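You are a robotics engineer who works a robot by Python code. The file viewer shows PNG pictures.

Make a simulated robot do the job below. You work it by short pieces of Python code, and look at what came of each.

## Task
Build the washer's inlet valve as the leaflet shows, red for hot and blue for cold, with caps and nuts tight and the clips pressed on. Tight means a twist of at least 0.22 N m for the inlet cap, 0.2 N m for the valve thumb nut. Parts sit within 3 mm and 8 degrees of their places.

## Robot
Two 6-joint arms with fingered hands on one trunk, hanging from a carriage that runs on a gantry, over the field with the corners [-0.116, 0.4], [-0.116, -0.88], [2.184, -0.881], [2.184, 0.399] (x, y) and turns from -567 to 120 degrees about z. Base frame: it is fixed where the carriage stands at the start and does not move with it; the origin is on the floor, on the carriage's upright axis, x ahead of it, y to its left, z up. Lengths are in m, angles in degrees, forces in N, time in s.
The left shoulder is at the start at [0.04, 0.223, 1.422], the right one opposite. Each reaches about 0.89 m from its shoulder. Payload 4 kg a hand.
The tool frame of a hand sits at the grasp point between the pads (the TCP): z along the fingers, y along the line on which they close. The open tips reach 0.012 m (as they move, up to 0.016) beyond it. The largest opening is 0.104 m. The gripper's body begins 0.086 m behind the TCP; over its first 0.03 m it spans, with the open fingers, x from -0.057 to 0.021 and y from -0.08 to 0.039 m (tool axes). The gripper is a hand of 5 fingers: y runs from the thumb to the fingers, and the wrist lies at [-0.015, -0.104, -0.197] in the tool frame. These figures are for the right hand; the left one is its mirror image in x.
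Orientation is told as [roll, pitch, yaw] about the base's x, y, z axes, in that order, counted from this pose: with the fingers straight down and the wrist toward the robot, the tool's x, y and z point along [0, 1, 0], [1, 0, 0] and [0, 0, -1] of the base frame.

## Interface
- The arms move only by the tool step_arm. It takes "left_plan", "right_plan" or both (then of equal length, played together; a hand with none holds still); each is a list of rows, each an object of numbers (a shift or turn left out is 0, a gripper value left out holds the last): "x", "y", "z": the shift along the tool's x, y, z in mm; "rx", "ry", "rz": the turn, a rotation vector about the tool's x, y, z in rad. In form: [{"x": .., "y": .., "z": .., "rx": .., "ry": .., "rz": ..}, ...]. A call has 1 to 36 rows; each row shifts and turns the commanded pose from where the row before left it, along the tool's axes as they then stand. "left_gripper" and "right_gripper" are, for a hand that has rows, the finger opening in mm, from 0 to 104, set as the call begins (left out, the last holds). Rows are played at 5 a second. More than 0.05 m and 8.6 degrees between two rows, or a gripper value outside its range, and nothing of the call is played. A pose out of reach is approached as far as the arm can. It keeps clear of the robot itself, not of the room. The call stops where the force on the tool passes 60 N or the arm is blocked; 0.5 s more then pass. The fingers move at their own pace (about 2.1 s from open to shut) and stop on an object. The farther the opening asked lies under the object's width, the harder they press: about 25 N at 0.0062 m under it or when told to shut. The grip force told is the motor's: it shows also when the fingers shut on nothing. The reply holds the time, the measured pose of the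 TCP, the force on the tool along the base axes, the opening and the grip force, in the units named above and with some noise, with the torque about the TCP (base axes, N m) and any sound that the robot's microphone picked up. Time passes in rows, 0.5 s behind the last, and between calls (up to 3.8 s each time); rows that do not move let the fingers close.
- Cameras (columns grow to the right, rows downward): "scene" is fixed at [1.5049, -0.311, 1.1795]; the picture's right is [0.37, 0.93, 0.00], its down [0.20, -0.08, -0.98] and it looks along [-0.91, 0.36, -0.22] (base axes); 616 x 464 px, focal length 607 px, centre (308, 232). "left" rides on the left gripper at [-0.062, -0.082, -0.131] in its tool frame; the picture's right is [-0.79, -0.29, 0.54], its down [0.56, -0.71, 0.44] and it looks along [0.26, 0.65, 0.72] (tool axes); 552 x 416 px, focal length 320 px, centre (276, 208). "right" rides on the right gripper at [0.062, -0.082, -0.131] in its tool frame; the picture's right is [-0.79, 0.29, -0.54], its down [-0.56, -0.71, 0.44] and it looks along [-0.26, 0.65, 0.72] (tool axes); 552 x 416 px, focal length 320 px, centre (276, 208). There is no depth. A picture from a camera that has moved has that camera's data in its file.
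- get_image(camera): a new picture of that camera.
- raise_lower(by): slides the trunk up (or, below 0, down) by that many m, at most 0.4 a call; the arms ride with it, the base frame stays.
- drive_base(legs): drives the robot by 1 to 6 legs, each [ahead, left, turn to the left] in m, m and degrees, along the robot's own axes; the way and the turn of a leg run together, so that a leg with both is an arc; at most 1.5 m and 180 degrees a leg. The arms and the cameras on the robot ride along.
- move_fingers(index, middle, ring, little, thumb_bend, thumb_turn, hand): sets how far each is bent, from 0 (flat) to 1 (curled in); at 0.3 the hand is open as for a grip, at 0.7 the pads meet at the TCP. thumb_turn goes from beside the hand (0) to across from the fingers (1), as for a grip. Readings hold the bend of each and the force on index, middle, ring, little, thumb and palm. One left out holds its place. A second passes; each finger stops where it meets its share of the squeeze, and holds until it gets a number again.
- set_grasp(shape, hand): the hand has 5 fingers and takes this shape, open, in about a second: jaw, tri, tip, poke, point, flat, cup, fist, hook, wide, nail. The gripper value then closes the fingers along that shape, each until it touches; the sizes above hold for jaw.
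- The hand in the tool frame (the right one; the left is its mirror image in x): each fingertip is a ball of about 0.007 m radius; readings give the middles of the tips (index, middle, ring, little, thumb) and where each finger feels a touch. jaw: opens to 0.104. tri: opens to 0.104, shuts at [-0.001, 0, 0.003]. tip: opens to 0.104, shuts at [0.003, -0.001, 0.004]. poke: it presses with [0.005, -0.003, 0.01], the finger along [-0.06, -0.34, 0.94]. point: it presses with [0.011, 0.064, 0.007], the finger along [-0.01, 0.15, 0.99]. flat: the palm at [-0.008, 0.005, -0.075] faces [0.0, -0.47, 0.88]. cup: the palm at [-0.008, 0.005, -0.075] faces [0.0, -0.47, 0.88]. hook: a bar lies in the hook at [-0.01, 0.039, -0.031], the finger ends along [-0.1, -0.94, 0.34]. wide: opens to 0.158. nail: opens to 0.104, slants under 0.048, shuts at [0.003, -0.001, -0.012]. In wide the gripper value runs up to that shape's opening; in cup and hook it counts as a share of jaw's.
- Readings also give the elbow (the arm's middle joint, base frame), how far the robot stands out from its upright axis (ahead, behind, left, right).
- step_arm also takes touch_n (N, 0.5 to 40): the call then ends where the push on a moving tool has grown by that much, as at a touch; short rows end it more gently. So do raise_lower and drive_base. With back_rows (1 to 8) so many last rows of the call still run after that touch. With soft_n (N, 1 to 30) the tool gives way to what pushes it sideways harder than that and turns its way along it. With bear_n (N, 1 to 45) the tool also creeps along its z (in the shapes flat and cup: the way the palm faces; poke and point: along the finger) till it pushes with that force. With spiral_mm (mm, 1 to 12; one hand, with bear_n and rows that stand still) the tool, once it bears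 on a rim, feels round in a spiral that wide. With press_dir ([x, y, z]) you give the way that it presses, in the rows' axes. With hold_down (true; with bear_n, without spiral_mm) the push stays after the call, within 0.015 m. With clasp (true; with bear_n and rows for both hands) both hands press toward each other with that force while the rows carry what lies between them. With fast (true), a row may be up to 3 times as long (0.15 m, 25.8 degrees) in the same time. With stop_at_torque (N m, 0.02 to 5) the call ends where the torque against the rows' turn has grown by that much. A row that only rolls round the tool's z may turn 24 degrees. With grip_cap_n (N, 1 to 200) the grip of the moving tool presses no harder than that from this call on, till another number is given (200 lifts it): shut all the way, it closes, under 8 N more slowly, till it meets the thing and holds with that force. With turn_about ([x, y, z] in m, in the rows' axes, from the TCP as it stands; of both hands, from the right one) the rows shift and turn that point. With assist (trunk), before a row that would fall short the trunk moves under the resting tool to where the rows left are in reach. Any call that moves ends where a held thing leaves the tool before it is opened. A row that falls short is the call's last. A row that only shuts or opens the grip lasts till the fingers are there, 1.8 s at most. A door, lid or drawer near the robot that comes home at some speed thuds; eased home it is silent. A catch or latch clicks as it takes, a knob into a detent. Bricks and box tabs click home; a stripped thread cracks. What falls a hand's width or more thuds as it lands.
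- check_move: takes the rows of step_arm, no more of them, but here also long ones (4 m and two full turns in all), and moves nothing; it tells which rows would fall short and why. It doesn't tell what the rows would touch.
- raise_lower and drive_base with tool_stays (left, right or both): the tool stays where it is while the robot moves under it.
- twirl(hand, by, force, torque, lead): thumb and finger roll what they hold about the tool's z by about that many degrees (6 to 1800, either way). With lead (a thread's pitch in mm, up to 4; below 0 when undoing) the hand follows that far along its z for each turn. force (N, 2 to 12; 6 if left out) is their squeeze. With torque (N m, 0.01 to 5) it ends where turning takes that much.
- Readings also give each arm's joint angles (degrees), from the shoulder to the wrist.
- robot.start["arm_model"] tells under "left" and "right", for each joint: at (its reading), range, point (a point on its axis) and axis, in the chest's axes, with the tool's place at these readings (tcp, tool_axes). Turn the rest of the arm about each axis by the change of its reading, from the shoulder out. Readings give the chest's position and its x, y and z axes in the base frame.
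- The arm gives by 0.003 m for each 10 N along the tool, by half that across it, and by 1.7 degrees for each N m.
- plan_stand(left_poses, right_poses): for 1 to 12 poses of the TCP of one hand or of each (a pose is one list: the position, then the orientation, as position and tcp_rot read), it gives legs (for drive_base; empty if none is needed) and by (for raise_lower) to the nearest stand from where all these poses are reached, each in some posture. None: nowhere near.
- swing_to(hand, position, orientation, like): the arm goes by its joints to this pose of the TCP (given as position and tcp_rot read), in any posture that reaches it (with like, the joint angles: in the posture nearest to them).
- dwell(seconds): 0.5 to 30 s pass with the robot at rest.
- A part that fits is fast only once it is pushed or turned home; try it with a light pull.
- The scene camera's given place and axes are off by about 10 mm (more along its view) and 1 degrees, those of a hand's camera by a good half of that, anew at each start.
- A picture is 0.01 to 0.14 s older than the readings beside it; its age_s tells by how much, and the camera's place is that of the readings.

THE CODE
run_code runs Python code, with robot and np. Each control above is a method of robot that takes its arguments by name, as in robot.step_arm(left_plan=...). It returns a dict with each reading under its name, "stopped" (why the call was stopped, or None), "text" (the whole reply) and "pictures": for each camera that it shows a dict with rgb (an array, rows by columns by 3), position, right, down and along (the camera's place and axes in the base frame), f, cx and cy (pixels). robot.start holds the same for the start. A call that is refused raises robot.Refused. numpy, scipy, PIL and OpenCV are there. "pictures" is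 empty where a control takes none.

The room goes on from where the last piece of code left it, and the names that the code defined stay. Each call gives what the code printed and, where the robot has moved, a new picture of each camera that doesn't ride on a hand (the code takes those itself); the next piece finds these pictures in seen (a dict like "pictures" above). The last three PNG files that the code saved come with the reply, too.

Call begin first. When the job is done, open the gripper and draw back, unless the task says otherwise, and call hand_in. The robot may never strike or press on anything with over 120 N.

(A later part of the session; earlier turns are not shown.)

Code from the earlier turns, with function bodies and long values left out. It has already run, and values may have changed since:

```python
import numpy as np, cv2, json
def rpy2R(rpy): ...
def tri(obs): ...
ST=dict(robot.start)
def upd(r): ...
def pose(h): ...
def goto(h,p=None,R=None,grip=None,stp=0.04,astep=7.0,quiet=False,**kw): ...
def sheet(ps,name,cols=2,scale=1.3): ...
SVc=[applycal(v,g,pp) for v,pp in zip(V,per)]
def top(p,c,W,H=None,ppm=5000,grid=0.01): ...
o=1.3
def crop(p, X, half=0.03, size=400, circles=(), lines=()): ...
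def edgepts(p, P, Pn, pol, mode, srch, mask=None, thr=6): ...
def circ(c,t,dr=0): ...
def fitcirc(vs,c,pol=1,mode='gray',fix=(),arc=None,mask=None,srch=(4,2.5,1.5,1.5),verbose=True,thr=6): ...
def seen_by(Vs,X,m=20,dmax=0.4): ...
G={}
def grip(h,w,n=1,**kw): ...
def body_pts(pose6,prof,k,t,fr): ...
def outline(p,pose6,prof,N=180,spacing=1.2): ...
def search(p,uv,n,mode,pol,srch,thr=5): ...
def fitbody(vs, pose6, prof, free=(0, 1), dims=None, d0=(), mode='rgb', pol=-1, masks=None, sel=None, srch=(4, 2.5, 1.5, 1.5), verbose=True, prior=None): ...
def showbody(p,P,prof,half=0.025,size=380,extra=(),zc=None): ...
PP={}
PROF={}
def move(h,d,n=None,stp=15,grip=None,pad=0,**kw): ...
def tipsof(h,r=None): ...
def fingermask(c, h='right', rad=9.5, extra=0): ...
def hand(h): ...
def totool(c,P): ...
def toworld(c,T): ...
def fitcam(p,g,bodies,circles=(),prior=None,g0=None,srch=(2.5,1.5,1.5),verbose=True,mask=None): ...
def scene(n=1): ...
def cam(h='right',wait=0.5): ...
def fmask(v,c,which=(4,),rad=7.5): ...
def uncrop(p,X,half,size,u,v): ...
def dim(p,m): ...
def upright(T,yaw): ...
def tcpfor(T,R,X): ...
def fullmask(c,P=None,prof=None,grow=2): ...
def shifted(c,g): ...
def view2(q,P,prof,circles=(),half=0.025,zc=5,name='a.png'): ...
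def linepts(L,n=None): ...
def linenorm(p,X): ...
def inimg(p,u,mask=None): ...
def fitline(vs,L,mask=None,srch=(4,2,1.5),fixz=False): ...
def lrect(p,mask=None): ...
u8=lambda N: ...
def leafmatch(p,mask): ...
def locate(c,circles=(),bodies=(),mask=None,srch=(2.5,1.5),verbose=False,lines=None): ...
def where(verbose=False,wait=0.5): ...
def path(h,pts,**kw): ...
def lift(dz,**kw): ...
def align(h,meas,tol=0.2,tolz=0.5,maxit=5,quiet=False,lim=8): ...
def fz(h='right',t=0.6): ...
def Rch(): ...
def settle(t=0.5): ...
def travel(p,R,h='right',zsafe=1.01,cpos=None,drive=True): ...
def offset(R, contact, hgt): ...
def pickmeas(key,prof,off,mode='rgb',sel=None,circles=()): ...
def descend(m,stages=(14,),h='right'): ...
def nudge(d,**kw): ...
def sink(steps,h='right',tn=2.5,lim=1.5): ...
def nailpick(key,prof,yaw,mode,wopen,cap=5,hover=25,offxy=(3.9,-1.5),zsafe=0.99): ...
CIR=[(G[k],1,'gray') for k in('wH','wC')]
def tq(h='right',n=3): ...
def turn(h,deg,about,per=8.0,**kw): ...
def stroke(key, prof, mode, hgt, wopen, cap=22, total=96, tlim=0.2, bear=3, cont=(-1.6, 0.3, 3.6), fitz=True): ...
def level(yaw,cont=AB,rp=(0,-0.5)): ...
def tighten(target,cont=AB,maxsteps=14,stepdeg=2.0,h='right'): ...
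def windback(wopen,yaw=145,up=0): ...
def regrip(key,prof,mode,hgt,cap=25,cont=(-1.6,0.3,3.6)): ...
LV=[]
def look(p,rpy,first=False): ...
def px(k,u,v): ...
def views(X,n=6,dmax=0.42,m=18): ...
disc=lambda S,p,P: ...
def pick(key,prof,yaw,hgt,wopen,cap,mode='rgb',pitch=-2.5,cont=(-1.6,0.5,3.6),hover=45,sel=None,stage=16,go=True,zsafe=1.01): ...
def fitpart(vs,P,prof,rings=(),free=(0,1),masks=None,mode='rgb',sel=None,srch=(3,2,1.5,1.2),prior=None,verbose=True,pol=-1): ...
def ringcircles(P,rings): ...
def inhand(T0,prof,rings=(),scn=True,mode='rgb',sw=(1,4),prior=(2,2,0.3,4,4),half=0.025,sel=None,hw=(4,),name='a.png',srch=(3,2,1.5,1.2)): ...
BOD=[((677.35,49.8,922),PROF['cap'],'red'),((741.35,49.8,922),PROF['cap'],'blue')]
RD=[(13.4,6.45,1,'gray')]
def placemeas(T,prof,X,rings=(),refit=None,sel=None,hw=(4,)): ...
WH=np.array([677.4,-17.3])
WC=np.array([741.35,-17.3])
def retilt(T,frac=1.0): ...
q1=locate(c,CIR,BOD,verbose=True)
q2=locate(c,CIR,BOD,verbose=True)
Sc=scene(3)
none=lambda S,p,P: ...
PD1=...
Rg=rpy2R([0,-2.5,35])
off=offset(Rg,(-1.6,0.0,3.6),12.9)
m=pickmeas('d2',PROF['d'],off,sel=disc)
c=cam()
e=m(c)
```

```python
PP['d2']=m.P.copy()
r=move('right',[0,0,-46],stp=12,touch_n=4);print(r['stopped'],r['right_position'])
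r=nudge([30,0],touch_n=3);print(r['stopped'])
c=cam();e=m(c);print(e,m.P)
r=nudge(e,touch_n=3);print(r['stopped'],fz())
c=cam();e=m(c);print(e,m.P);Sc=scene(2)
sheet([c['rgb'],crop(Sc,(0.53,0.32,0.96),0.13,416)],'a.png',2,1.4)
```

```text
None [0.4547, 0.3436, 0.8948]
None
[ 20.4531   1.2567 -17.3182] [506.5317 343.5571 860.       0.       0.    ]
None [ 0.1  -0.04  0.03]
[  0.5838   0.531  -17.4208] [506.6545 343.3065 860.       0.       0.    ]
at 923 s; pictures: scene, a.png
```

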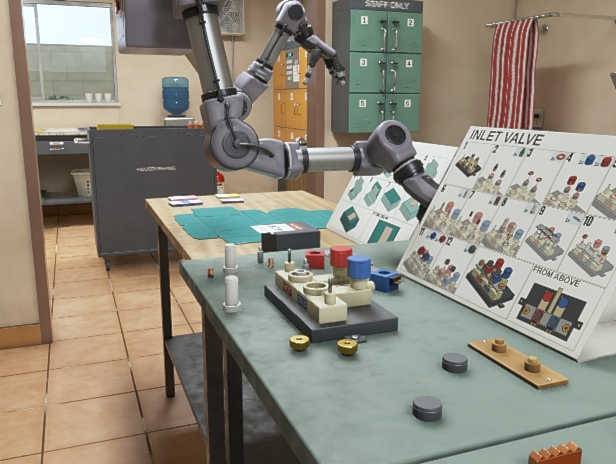

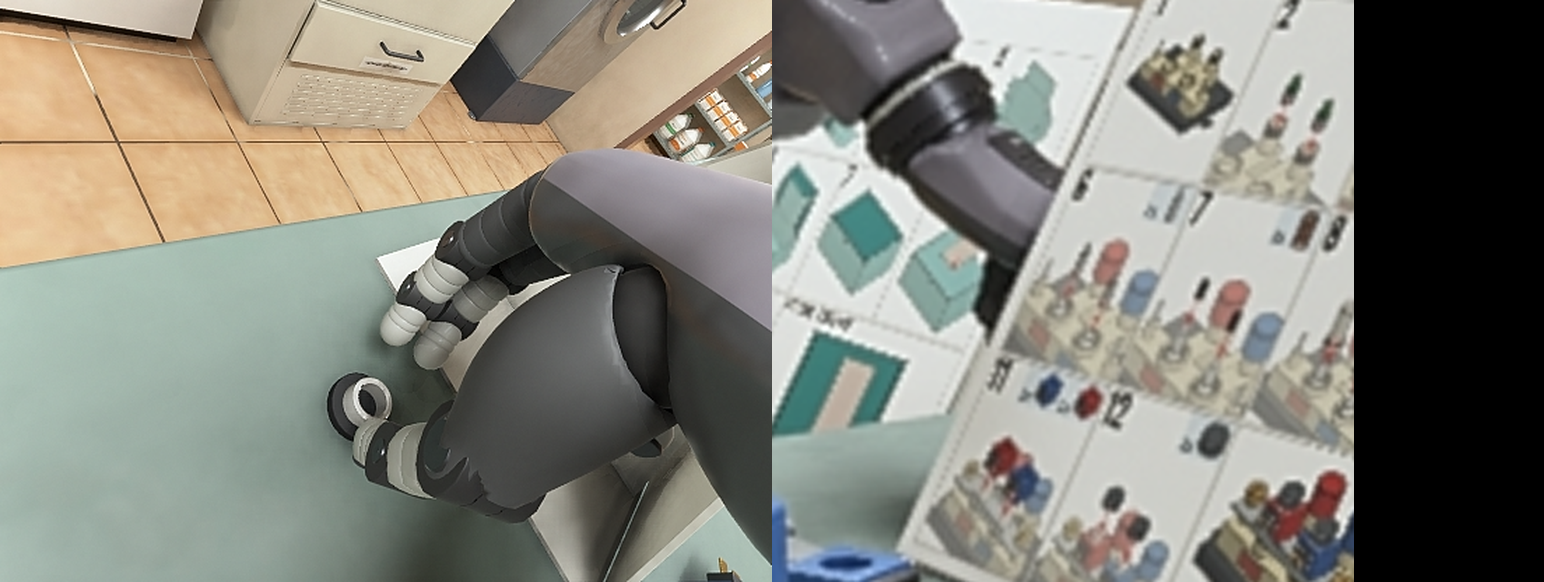

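```python
nudge(e);r=lift(e[2],touch_n=3);print(r['stopped'])
c,e=align('right',m,tol=0.35,tolz=0.5);T0=totool(m.c,m.P);pre=showbody(m.c,m.P,PROF['d'],0.03,450)
grip('right',0,4,grip_cap_n=4.5);hand('right')
c=cam();sheet([pre,showbody(c,toworld(c,T0),PROF['d'],0.03,450)],'b.png',2,1)
lift(15);hand('right');r=nudge([-60,0],touch_n=3);print(r['stopped']);hand('right')
T=inhand(T0,PROF['d'],RD,scn=False,sel=disc,hw=(0,4))
```

```text
None
  err [0.63 0.63 0.18] F [0.23, 0.24, 0.21]
  err [0.66 0.64 0.19] F [-0.02, -0.46, 0.33]
  err [0.66 0.64 0.18] F [-0.03, -0.38, -0.34]
  err [0.66 0.64 0.18] F [0.24, 0.37, -0.17]
  err [0.64 0.64 0.18] F [0.11, -0.2, 0.08]
  err [0.64 0.64 0.18] F [0.12, 0.13, 0.08]
right w 0.0102 g 4.1 ff [2.3, 2.0, 0.0, 0.0, 3.9, 0.0] tips [[5.6, 10.0, 4.5], [-11.3, 10.7, 4.3], [-0.5, -16.4, 3.5]] F [0.4, 0.0, 0.6] stop None ['right_touch: [[0.0036, 0.0052, 0.0034], [-0.0069, 0.006, 0.004], -, -, [-0.0017, -0.0097, 0.0027]]']
right w 0.0103 g 4.8 ff [2.8, 2.2, 0.0, 0.0, 4.5, 0.0] tips [[5.6, 10.0, 4.5], [-11.3, 10.7, 4.3], [-0.5, -16.4, 3.5]] F [-0.2, -0.2, -1.2] stop None ['right_touch: [[0.0044, 0.0057, 0.0037], [-0.0069, 0.0055, 0.0048], -, -, [-0.0012, -0.0098, 0.0031]]']
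None
right w 0.0103 g 4.7 ff [2.6, 2.1, 0.0, 0.0, 4.4, 0.1] tips [[5.6, 10.0, 4.5], [-11.3, 10.7, 4.3], [-0.5, -16.4, 3.5]] F [0.1, 0.1, 0.1] stop None ['right_touch: [[0.0038, 0.0052, 0.0038], [-0.0064, 0.0055, 0.0042], -, -, [-0.0009, -0.0101, 0.003]]']
pose [444.51 342.17 875.33  -1.73  -2.55] n 74 med 0.16
(array([-2.2092, -1.1217, 16.3331]), array([ 0.0461,  0.0213, -0.9987])) from (array([-1.4432,  0.3334, 16.3453]), array([-0.0037,  0.0402, -0.9992]))
at 937 s; pictures: scene, b.png, a.png
```

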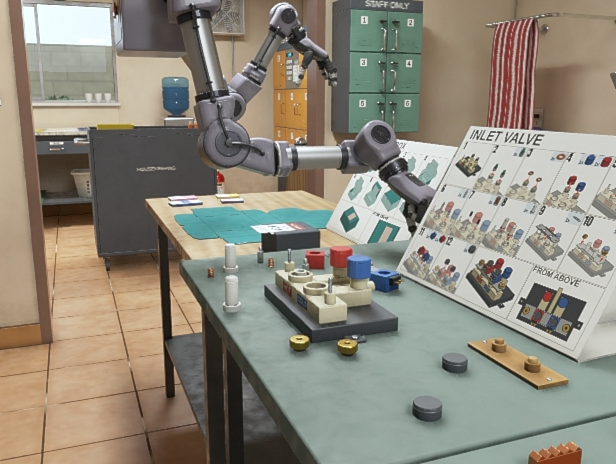

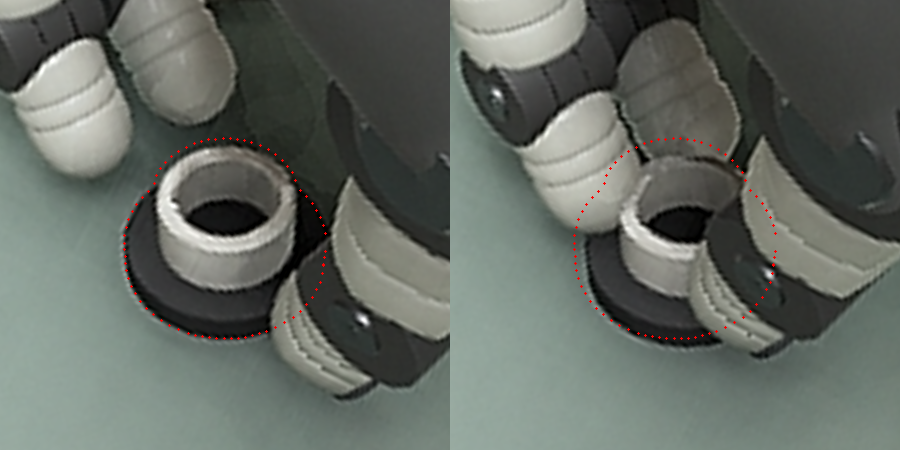

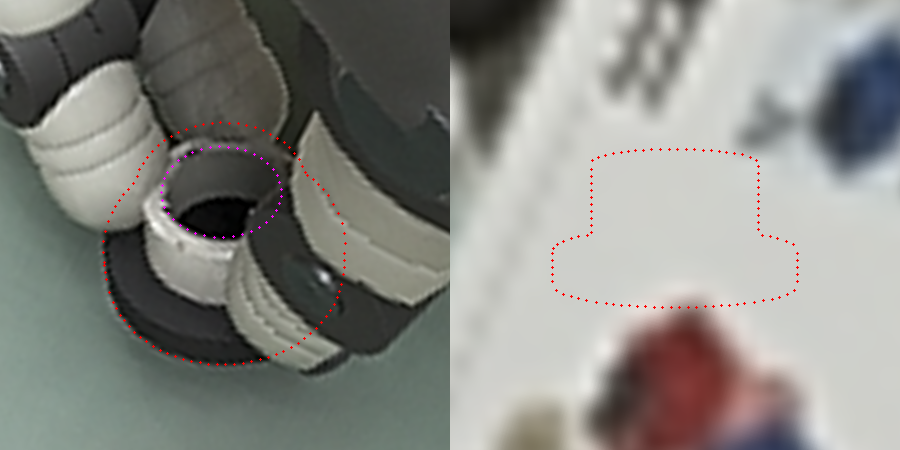

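```python
def nudge(d,**kw):
    ax=np.array(ST['chest axes'],float);d=np.array([d[0],d[1],0.])/1000
    v=np.array([ax[0]@d,ax[1]@d]);n=np.linalg.norm(v)
    if n<0.0012:
        u=v/(n+1e-12);legs=[-0.0016*u,v+0.0016*u]
    else: legs=[v]
    return upd(robot.drive_base(legs=[[float(l[0]),float(l[1]),0.0] for l in legs],**kw))
travel([0.44,0.10,0.99],pose('right')[1],zsafe=0.99)
Rp=upright((T[0],(T[1]+T0[1])/2),135)
travel(tcpfor(T,Rp,[*WC,945]),Rp,zsafe=1.0)
CIR=[(G['wH'],1,'gray'),(G['wC'],1,'gray')]
T=inhand(T,PROF['d'],RD,scn=True,sw=(4,),sel=disc,hw=(0,4),prior=(2,2,0.5,4,4))
m=placemeas(T,PROF['d'],[*WC,918],RD,'rgb',disc,(0,4));c=cam();e=m(c);nudge(e);lift(e[2]+6);c,e=align('right',m,tol=0.3,tolz=0.7,maxit=3)
view2(m.q,m.P,PROF['d'],[G['wC']],half=0.03,name='b.png');hand('right')
```

```text
right t 943.1 p [0.4401, 0.0986, 0.9903] rot [-0.2, -2.3, 35.1] F [1.0, -0.6, -0.2] w 0.0102 g 4.5 stop None
  q [5.4, 10.7, 0.0, 102.4, -20.9, -84.3, 52.8] chest [0.0156, -0.3675, 1.4193]
right t 954.4 p [0.7376, -0.0184, 0.9591] rot [1.4, -2.0, 134.8] F [0.2, -0.1, 0.2] w 0.0102 g 4.0 stop None
  q [3.0, 12.7, 0.0, 109.7, 39.5, -82.4, -37.6] chest [0.4852, -0.4761, 1.4213]
pose [740.23 -16.51 942.37   1.38   2.48] n 92 med 0.26
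(array([-2.3793, -0.7044, 16.9363]), array([ 0.0095, -0.0122, -1.0001])) from (array([-2.2092, -1.1217, 16.3331]), array([ 0.0461,  0.0213, -0.9987]))
  err [ 0.72 -0.28 -6.59] F [0.19, 0.28, 0.13]
  err [ 0.76 -0.68  0.09] F [0.29, -0.2, -0.15]
  err [0.08 0.27 0.  ] F [0.07, 0.2, -0.27]
right w 0.0102 g 4.2 ff [2.7, 2.4, 0.1, 0.0, 4.3, 0.0] tips [[5.6, 10.0, 4.5], [-11.3, 10.7, 4.3], [0.4, -16.0, 3.4]] F [-0.2, 0.2, 0.1] stop None ['right_touch: [[0.0044, 0.006, 0.0045], [-0.0076, 0.006, 0.0047], -, -, [-0.0006, -0.0108, 0.0028]]']
at 961 s; pictures: scene, a.png, b.png
```

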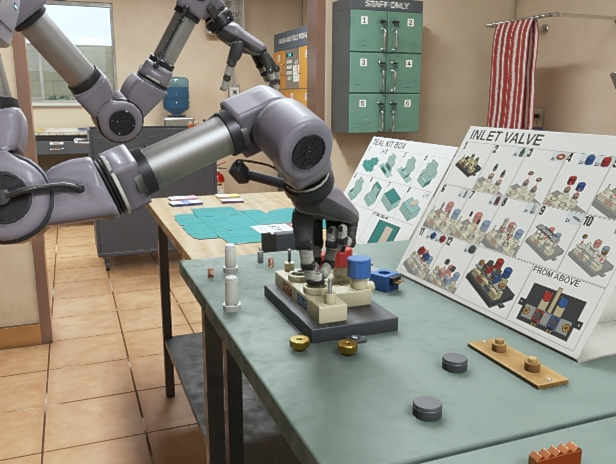

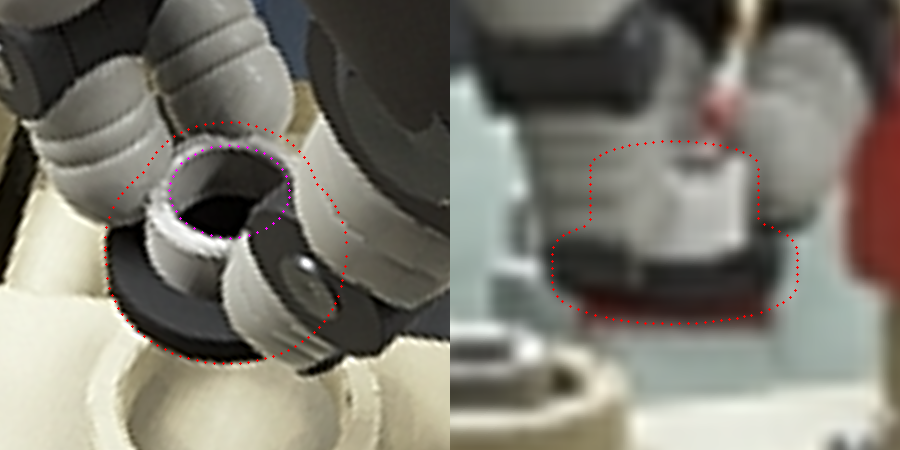

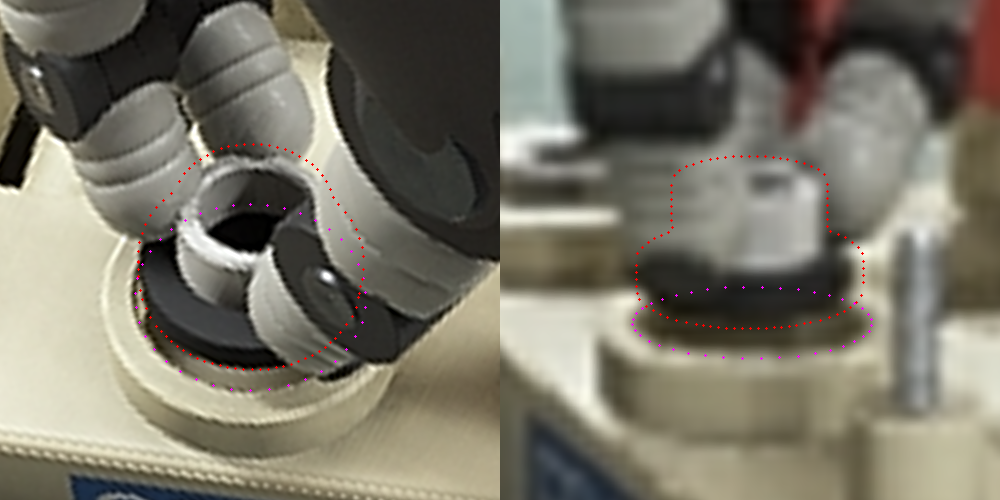

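```python
nudge([0,0.7])
ok=sink((-3,-3,-2,-1.5),tn=3,lim=0.9)
c=cam();e=m(c);print(m.P);assert m.P[2]<912
lift(0.7);grip('right',28,3);hand('right');lift(25)
c=cam();q1=locate(c,CIR,BOD,verbose=True)
goto('right',[0.765,-0.005,0.975],[0,0,100],quiet=True);c=cam();q2=locate(c,CIR,BOD,verbose=True);Sc=scene(3)
PD2=fitpart([q1,q2],(*WC,905,0,0),PROF['d'],RD,free=(0,1,2),masks=[fmask(v,v,(0,4)) for v in(q1,q2)],sel=none,srch=(4,3,2,1.2))
sheet([showbody(v,PD2,PROF['d'],0.025,450,ringcircles(PD2,RD)) for v in (q1,q2,Sc)],'a.png',3,1)
```

```text
-3 None [0.7388, -0.0183, 0.932] [-0.14  0.16  0.08] [2.7, 2.4, 0.1, 0.1, 4.4, 0.0]
-3 None [0.7401, -0.018, 0.9296] [-0.12  0.02 -0.19] [2.7, 2.4, 0.0, 0.0, 4.4, 0.0]
-2 None [0.7405, -0.017, 0.9271] [ 0.08 -0.35  0.27] [2.7, 2.4, 0.0, 0.0, 4.9, 0.1]
-1.5 the force on the tool changed by as much as was asked; the commanded pose is now the measured one [0.7405, -0.0168, 0.927] [ 0.19 -0.62  0.33] [2.8, 2.4, 0.0, 0.0, 5.1, 0.0]
[741.385  -16.373  909.9501   1.3752   2.5777]
right w 0.028 g 0.0 ff [0.0, 0.0, 0.0, 0.0, 0.0, 0.1] tips [[7.6, 21.3, 3.6], [-10.6, 21.3, 4.3], [-0.4, -21.4, 1.9]] F [0.5, 0.8, -0.3] stop None []
corr [ 0.23 -0.12 -0.45] rot [ 0.046  0.037 -0.017] edges 157 med 0.21 leaf 20 0.05
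corr [ 0.   -0.23 -0.  ] rot [-0.004  0.085  0.085] edges 280 med 0.16 leaf 82 0.04
pose [741.62 -17.53 904.71   0.     0.  ] n 108 med 0.07
at 975 s; pictures: scene, a.png
```

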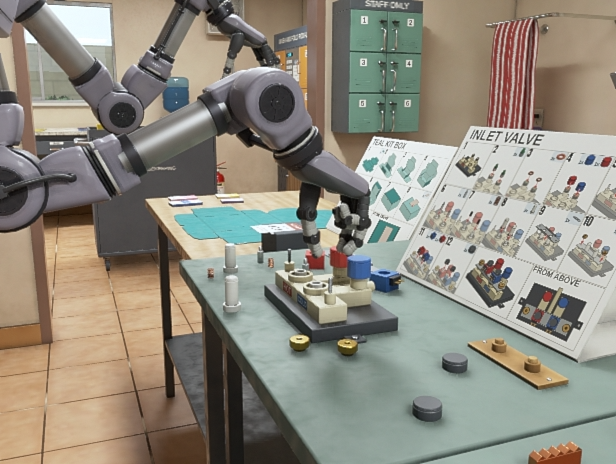

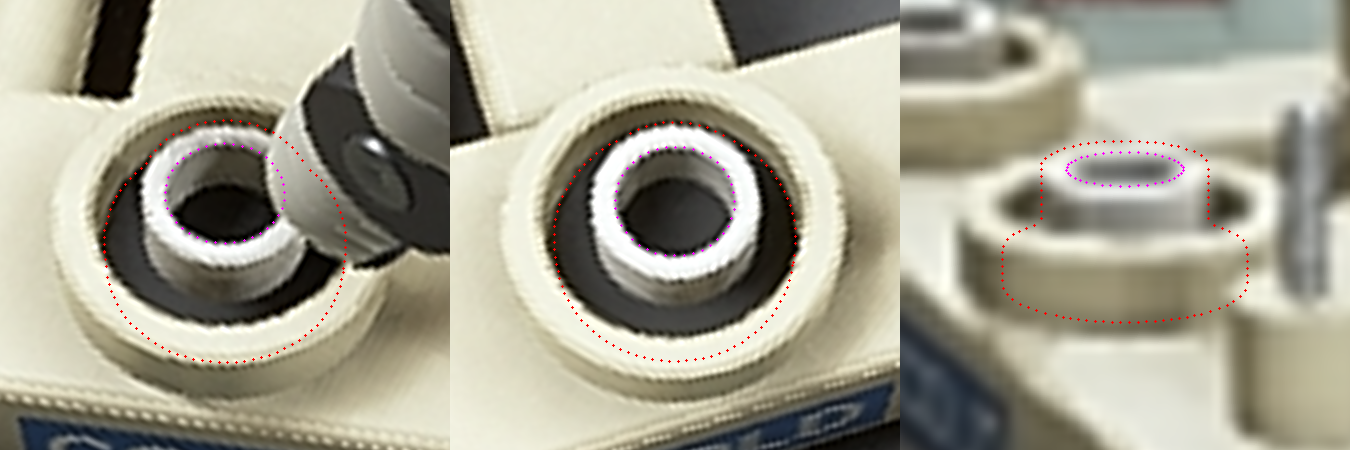

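```python
cr=tri([px(0,284,215),px(2,249,824),px(3,777,859),px(4,282,276),px(5,914,467),px(6,258,836),px(7,788,956)]);print('red coil',cr)
cbl=tri([(SVc[0],178/o,191/o),(SVc[4],193/o,97/o),(SVc[5],(1033-717)/o,216/o),(SVc[6],299/o,(729-540)/o)]);print('blue coil',cbl)
for n,obs in dict(h1=[px(3,764,697),px(4,215,150),px(5,761,311),px(6,84,753),px(7,810,773)],H1=[px(3,832,751),px(4,271,188),px(5,862,327),px(6,169,753),px(7,864,832)],H2=[px(3,912,815),px(4,336,232),px(5,965,344),px(6,257,755),px(7,932,905)],h2=[px(3,971,861),px(5,1031,355),px(6,309,756),px(7,984,960)]).items(): print(n,tri(obs))
a=top(LV[7],(0.48,0.15,0.862),0.26,0.16,ppm=3000,grid=0.02);b=top(LV[4],(0.48,0.05,0.862),0.26,0.16,ppm=3000,grid=0.02)
c_=top(LV[3],cr[0],0.08,ppm=6000);d_=top(SVc[0],cbl[0],0.08,ppm=6000)
sheet([a,c_,b,d_],'a.png',2,1)
```

```text
red coil (array([0.4705, 0.0899, 0.8858]), [0.6, 0.4, 1.2, 0.6, 0.4, 1.8, 0.6])
blue coil (array([0.6339, 0.151 , 0.8835]), [0.8, 2.1, 2.4, 0.8])
h1 (array([0.3803, 0.1611, 0.8639]), [0.7, 1.0, 0.4, 1.0, 0.3])
H1 (array([0.4298, 0.1645, 0.8631]), [0.5, 0.8, 0.4, 1.6, 0.9])
H2 (array([0.4937, 0.1677, 0.8636]), [0.3, 0.5, 0.7, 1.0, 0.8])
h2 (array([0.5438, 0.1716, 0.8617]), [0.2, 0.0, 0.6, 0.8])
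at 975 s; pictures: a.png
```

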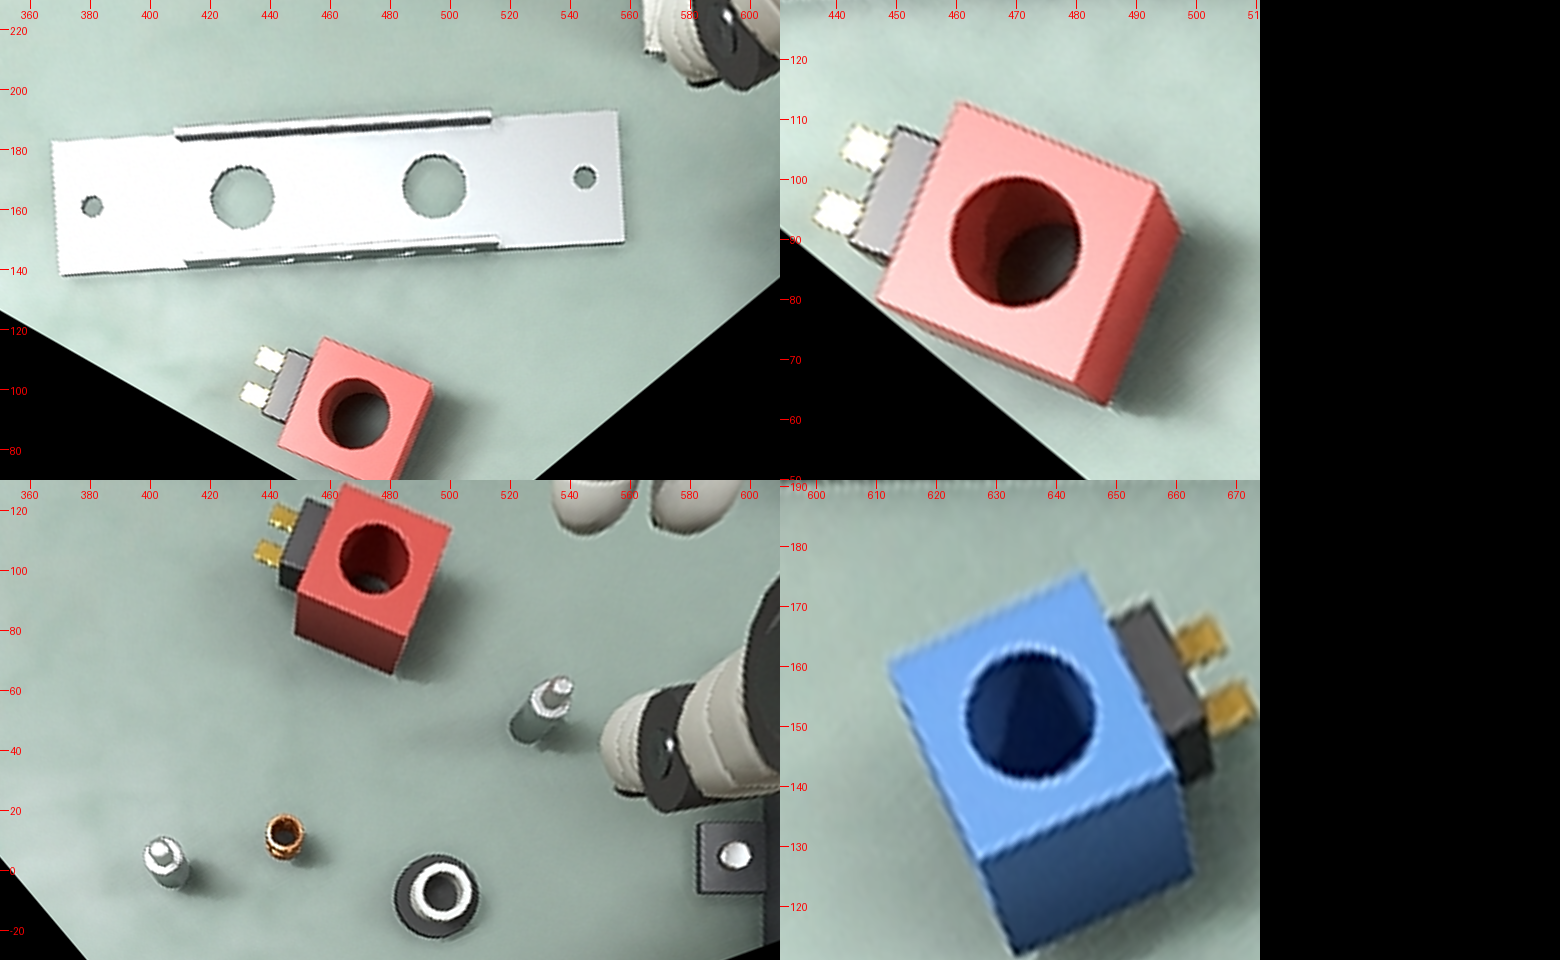

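```python
PROF['p']=[(0,23,5.9),(23,33,3.1)]
m=pick('p2',PROF['p'],85,19.0,24,6,pitch=-4,cont=(-1.6,0.5,3.6),hover=50,stage=24,go=False)
f=lambda d:[(0,d[0],d[1]),(d[0],d[2],d[3])]
Pq,d=fitbody([m.c],m.P,f,d0=(23,5.9,33,3.1),masks=fmask(m.c,m.c,(0,1,4)),srch=(2,1.5,1.2))
sheet([showbody(m.c,m.P,PROF['p'],0.025,550),showbody(m.c,Pq,f(d),0.025,550)],'b.png',2,1)
```

```text
right t 984.4 p [0.5226, 0.0479, 0.9302] rot [0.3, -4.2, 85.3] F [-0.7, -0.6, -0.3] w 0.0249 g 0.1 stop None
  q [3.9, 8.3, 0.0, 97.0, 5.3, -59.8, 4.9] chest [0.1849, -0.4659, 1.4247]
  stage [  0.76   0.04 -47.14]
  err [  0.19   0.43 -24.99] F [0.15, -0.29, -0.18]
  err [-0.22  0.43  0.82] F [0.24, -0.05, 0.09]
  err [-0.23  0.54 -0.21] F [-0.25, -0.13, -0.06]
  err [-0.26 -0.4  -0.16] F [0.11, -0.27, 0.12]
  err [-0.4  -0.63 -0.06] F [0.0, -0.46, -0.07]
  err [-0.28 -0.53 -0.18] F [-0.51, -0.14, -0.51]
pose [525.5   49.03 860.     0.     0.  ] dims [22.27  5.88 31.04  3.56] views 1 n 82 med 0.12
at 997 s; pictures: scene, b.png
```

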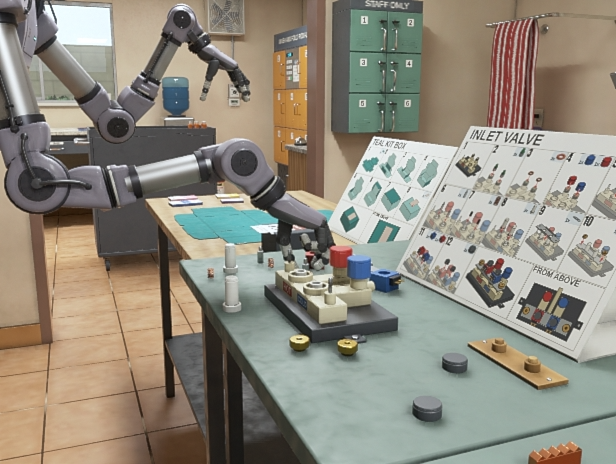

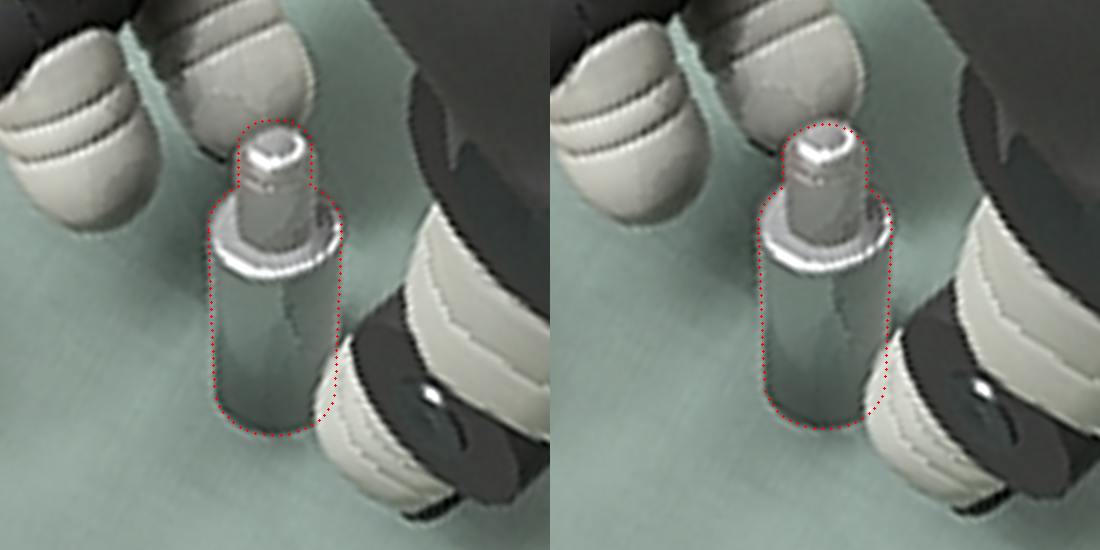

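```python
PROF['p']=[(0,22.3,5.88),(22.3,31.3,3.5)]
T0=totool(m.c,Pq)
grip('right',14,2);grip('right',0,4,grip_cap_n=5);hand('right')
c=cam();sheet([showbody(c,toworld(c,T0),PROF['p'],0.025,450)],'b.png',2,1)
lift(25);hand('right')
T=inhand(T0,PROF['p'],scn=False,hw=(4,),prior=(2,2,0.2,5,5))
```

```text
right w 0.0059 g 5.2 ff [2.2, 2.5, 0.0, 0.1, 4.3, 0.0] tips [[6.0, 9.3, 3.6], [-10.3, 5.5, 4.2], [-0.1, -11.8, 2.5]] F [0.9, 0.5, 0.5] stop None ['right_touch: [[0.0038, 0.0058, 0.0038], [-0.0061, 0.0028, 0.0038], -, -, [-0.0005, -0.0061, 0.0031]]']
right w 0.0059 g 5.5 ff [2.2, 2.5, 0.0, 0.0, 4.2, 0.2] tips [[6.0, 9.3, 3.6], [-10.3, 5.5, 4.2], [-0.1, -11.8, 2.5]] F [0.4, 0.5, -1.0] stop None ['right_touch: [[0.0031, 0.0046, 0.0032], [-0.0057, 0.003, 0.0026], -, -, [0.0004, -0.006, 0.0035]]']
pose [526.11  49.67 884.91  -0.77  -0.83] n 70 med 0.09
(array([-1.7507, -0.9535, 22.7367]), array([ 0.0189,  0.0842, -0.9963])) from (array([-1.4182, -1.3342, 22.706 ]), array([ 0.0045,  0.0728, -0.9974]))
at 1003 s; pictures: scene, b.png, a.png
```

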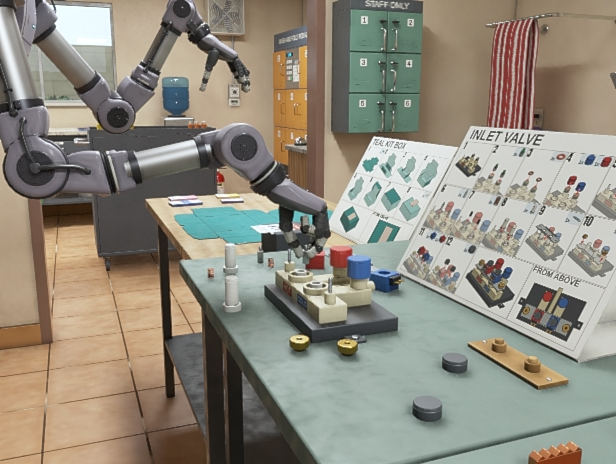

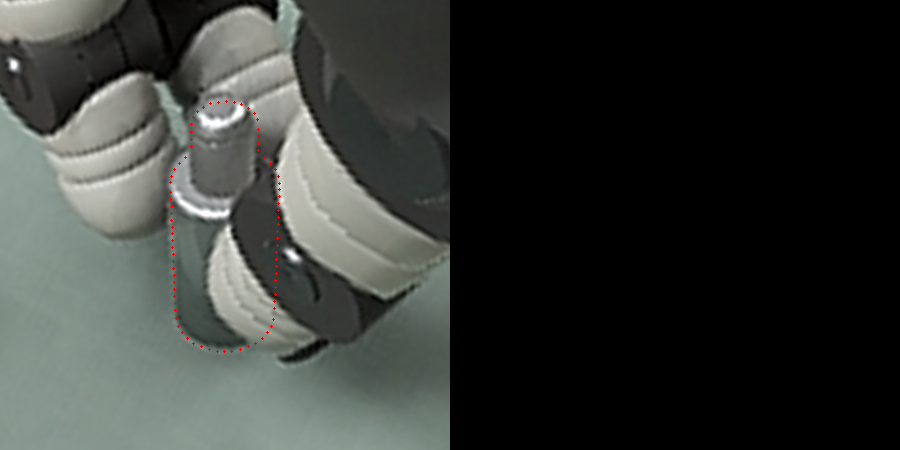

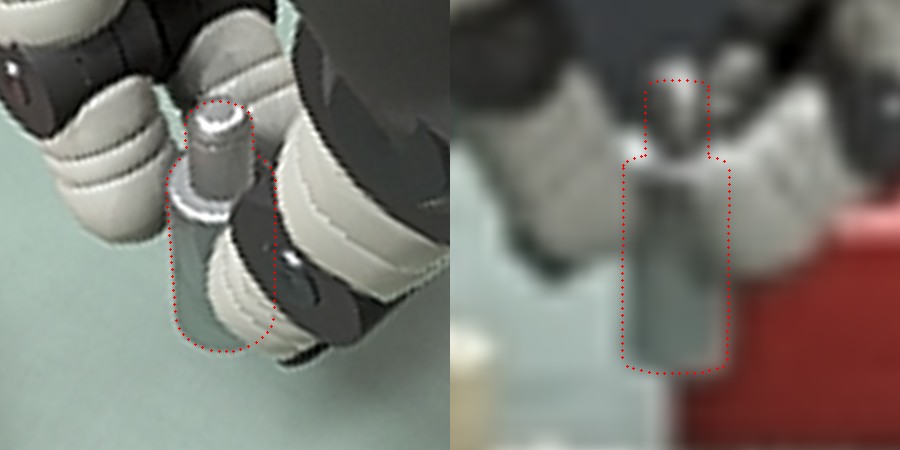

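```python
CUP={'H':np.array([*PD1[:2]/1000,0.9182,0.00645]),'C':np.array([*PD2[:2]/1000,0.9181,0.00645])}
CIR=[(G['wH'],1,'gray'),(G['wC'],1,'gray'),(CUP['H'],1,'gray'),(CUP['C'],1,'gray')]
Rp=upright(T,135)
travel(tcpfor(T,Rp,[*PD1[:2],945]),Rp,zsafe=1.0)
T=inhand(T,PROF['p'],scn=True,sw=(4,),hw=(4,),prior=(2,2,0.3,3,3),srch=(2,1.5,1.2))
m=placemeas(T,PROF['p'],[*PD1[:2],921],refit='rgb');c=cam();e=m(c);nudge(e);lift(e[2]+6);c,e=align('right',m,tol=0.25,tolz=0.7,maxit=6)
locate(c,CIR,BOD,mask=m.mk,verbose=True)
view2(m.q,m.P,PROF['p'],[CUP['H']],half=0.022,name='b.png');hand('right')
```

```text
right t 1012.2 p [0.6772, -0.0203, 0.9677] rot [1.1, -5.0, 135.0] F [-0.6, -1.0, -0.7] w 0.0063 g 5.4 stop None
  q [2.7, 13.6, 0.0, 110.3, 42.0, -80.1, -37.9] chest [0.4247, -0.4818, 1.424]
pose [676.23 -18.79 945.79   0.77   1.9 ] n 91 med 0.17
(array([-1.3439, -0.6582, 22.4928]), array([ 0.0032,  0.0528, -0.9985])) from (array([-1.7507, -0.9535, 22.7367]), array([ 0.0189,  0.0842, -0.9963]))
  err [ 0.98  0.39 -5.84] F [0.05, -0.01, -0.26]
  err [0.51 0.3  0.14] F [0.09, 0.27, -0.48]
  err [0.49 0.2  0.14] F [0.35, -0.18, -0.33]
  err [ 0.51 -0.16  0.29] F [0.0, -0.09, -0.52]
  err [ 0.69 -0.06  0.17] F [0.16, -0.28, -0.34]
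  err [-0.25 -0.24  0.28] F [0.2, -0.23, -0.09]
  err [-0.34 -0.29  0.31] F [0.04, 0.09, -0.3]
corr [-0.75  0.22 -0.8 ] rot [-0.06   0.106 -0.034] edges 172 med 0.22 leaf 8 0.15
right w 0.005 g 5.3 ff [2.4, 2.5, 0.0, 0.0, 4.2, 0.1] tips [[6.0, 9.3, 3.6], [-9.7, 4.9, 3.9], [-0.5, -10.6, 3.2]] F [1.3, 0.5, -0.3] stop None ['right_touch: [[0.0029, 0.0056, 0.003], [-0.0062, 0.0031, 0.0037], -, -, [-0.0005, -0.0057, 0.0026]]']
at 1026 s; pictures: scene, a.png, b.png
```

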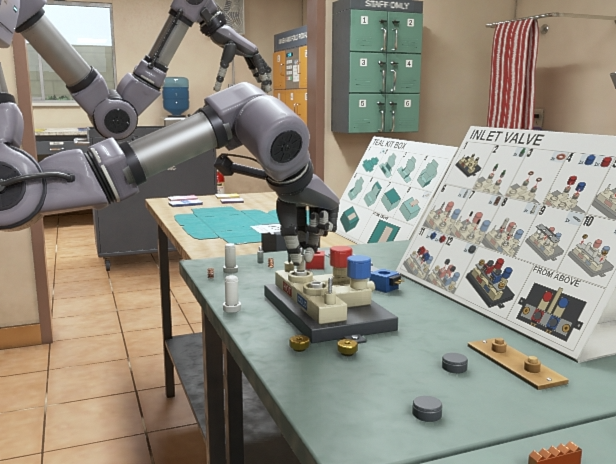

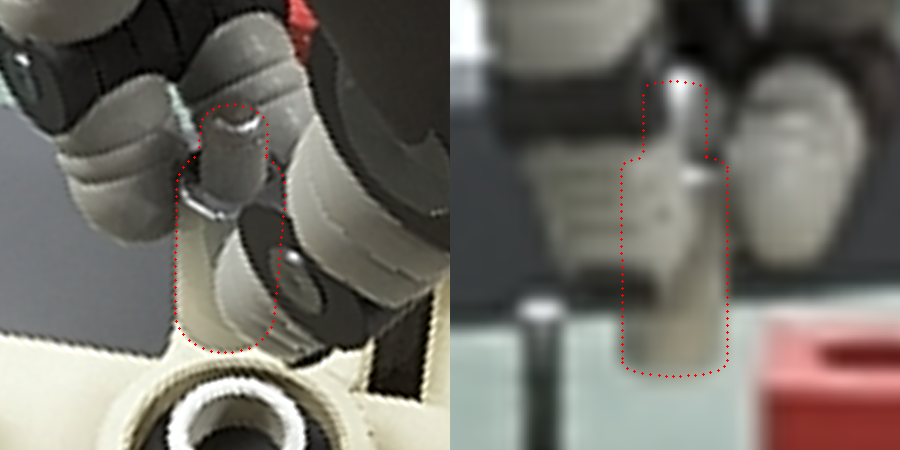

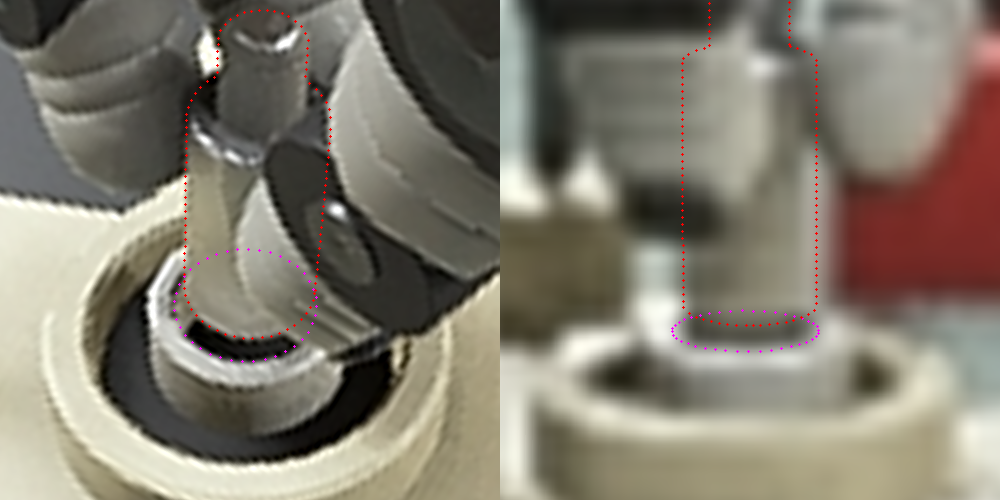

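```python
ok=sink((-2,-2,-3,-3,-2),tn=3,lim=0.9)
c=cam();e=m(c);print(m.P)
view2(m.q,m.P,PROF['p'],[CUP['H']],half=0.025,name='b.png',zc=15);hand('right')
```

```text
-2 None [0.6776, -0.019, 0.9416] [-0.14  0.02 -0.25] [2.4, 2.6, 0.0, 0.0, 4.1, 0.0]
-2 None [0.6772, -0.0189, 0.9398] [ 0.14  0.16 -0.33] [2.5, 2.5, 0.1, 0.0, 4.2, 0.0]
-3 None [0.6777, -0.0191, 0.9371] [-0.23  0.05 -0.14] [2.4, 2.6, 0.1, 0.0, 4.1, 0.0]
-3 None [0.6781, -0.0186, 0.9346] [-0.01 -0.01 -0.48] [2.4, 2.6, 0.0, 0.0, 4.3, 0.0]
-2 None [0.6775, -0.018, 0.9325] [-0.5  -0.05  1.65] [2.6, 2.8, 0.0, 0.0, 4.5, 0.0]
[677.4408 -15.1854 909.1683   0.7654   1.5789]
right w 0.0052 g 4.6 ff [2.7, 2.8, 0.0, 0.0, 4.5, 0.0] tips [[6.0, 9.3, 3.6], [-9.7, 4.9, 3.9], [-0.5, -10.6, 3.2]] F [-1.0, 0.1, 2.0] stop None ['right_touch: [[0.0037, 0.0048, 0.003], [-0.0061, 0.0029, 0.0033], -, -, [-0.0006, -0.0049, 0.0032]]']
at 1033 s; pictures: scene, b.png
```

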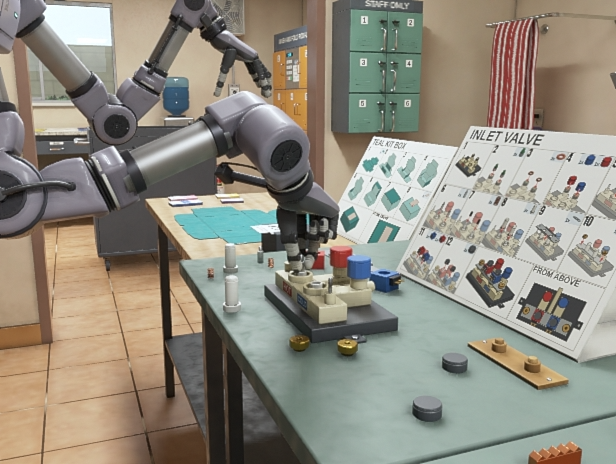

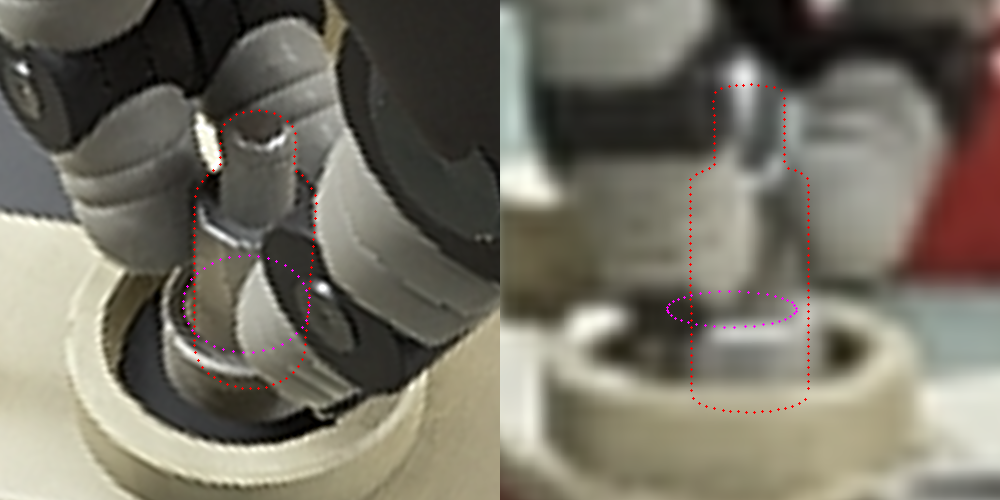

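```python
grip('right',24,3);hand('right');lift(12);lift(23)
def inspect(P,prof,rings=(),mode='rgb',free=(0,1,3,4),sel=None,second=None,half=0.028,prior=(2,2,2,5,5),scn=True,srch=(3,2,1.5,1.2)):
    c=cam();q1=locate(c,CIR,BOD,mask=fullmask(c,np.array(P,float),prof));vs=[q1]
    if second is not None:
        goto('right',second[0],second[1],quiet=True);c=cam();vs.append(locate(c,CIR,BOD,mask=fullmask(c,np.array(P,float),prof)))
    Sc=scene(3);ms=[fmask(v,v,(0,1,4)) for v in vs]
    Q=fitpart(vs+([Sc] if scn else []),P,prof,rings,free=free,masks=ms+([fmask(Sc,vs[-1],(0,1,4))] if scn else []),sel=sel,mode=mode,prior=prior,srch=srch)
    sheet([showbody(v,Q,prof,half,450,ringcircles(Q,rings)) for v in vs+[Sc]],'a.png',3,1);inspect.vs=vs
    return Q
upper=lambda S,p,P:(S[:,0]==1)|(S[:,2]>0.55)
PL1=inspect((*PD1[:2],909,0,0),PROF['p'],sel=upper,second=([0.70,-0.005,0.99],[0,0,95]))
```

```text
right w 0.0248 g 0.1 ff [0.0, 0.0, 0.0, 0.1, 0.0, 0.0] tips [[6.8, 18.5, 4.0], [-9.9, 19.4, 3.8], [-0.1, -19.9, 2.9]] F [-0.1, 0.2, -0.5] stop None []
pose [677.61 -17.25 909.    -1.32   0.05] n 105 med 0.29
at 1039 s; pictures: scene, a.png
```

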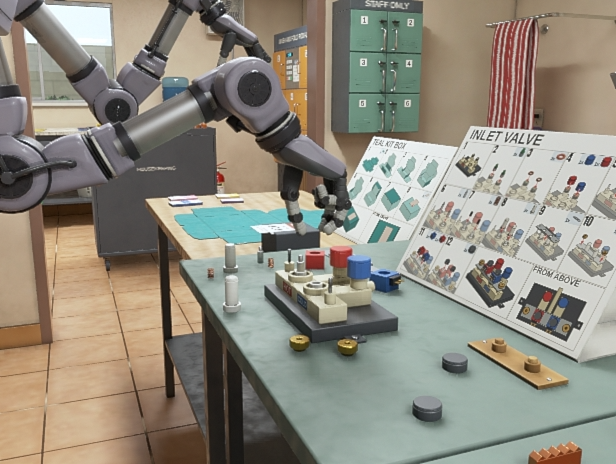

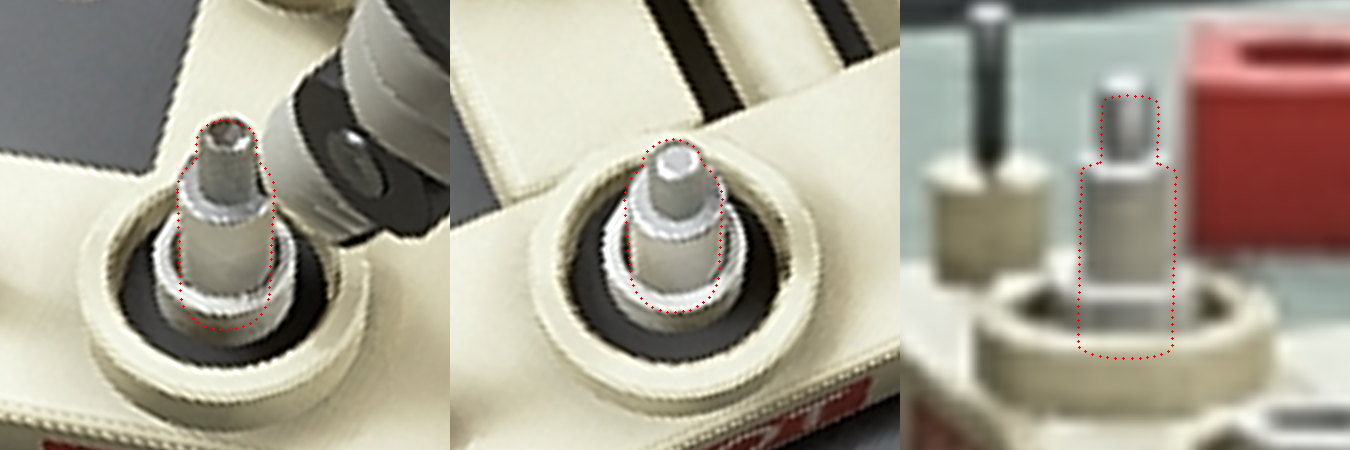

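```python
def descend(m,stages=(14,),h='right',tol=0.45):
    for s in stages:
        c=cam(h);e=m(c);print('  stage',np.round(e,2));assert np.hypot(*e[:2])<6
        if np.hypot(*e[:2])>0.6: nudge(e)
        r=lift(e[2]+s,touch_n=4)
        if r['stopped']: print(r['stopped']);raise RuntimeError
    return align(h,m,tol=tol,tolz=0.5)
m=pick('p1',PROF['p'],85,19.0,24,6,pitch=-4,cont=(-1.6,0.5,3.6),hover=50,stage=24,go=False)
T0=totool(m.c,m.P)
grip('right',14,2);grip('right',0,4,grip_cap_n=5);hand('right')
lift(25);hand('right')
T=inhand(T0,PROF['p'],scn=False,hw=(4,),prior=(2,2,0.2,5,5))
```

```text
right t 1046.6 p [0.4041, 0.0013, 0.9339] rot [-0.1, -4.1, 85.1] F [0.2, -0.2, 0.7] w 0.0248 g 0.1 stop None
  q [3.2, 8.1, 0.0, 98.8, 4.6, -61.1, 5.3] chest [0.0668, -0.5084, 1.4237]
  stage [  1.86  -0.02 -51.17]
  err [ -0.7   -0.08 -22.93] F [0.08, 0.14, 0.09]
  err [ 0.05 -0.21 -0.14] F [0.37, 0.36, -0.25]
right w 0.0037 g 5.4 ff [3.0, 2.4, 0.1, 0.1, 5.2, 0.1] tips [[6.0, 10.1, 3.5], [-9.9, 8.6, 4.5], [0.4, -9.7, 2.7]] F [0.4, 0.0, -0.9] stop None ['right_touch: [[0.0029, 0.0051, 0.0038], [-0.0068, 0.0051, 0.0036], -, -, [-0.0013, -0.0044, 0.0035]]']
right w 0.0037 g 5.3 ff [2.9, 2.4, 0.0, 0.1, 5.2, 0.1] tips [[6.0, 10.1, 3.5], [-9.9, 8.6, 4.5], [0.4, -9.7, 2.7]] F [-0.6, -0.1, -0.1] stop None ['right_touch: [[0.0026, 0.0051, 0.0033], [-0.0056, 0.0045, 0.0039], -, -, [-0.0003, -0.0051, 0.0029]]']
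pose [406.84   1.51 885.54  -1.51   0.78] n 67 med 0.15
(array([-2.2868, -0.0794, 22.7468]), array([-0.0131,  0.0971, -0.9952])) from (array([-1.6712, -1.0437, 22.6756]), array([-0.0019,  0.071 , -0.9975]))
at 1058 s; pictures: scene, b.png, a.png
```

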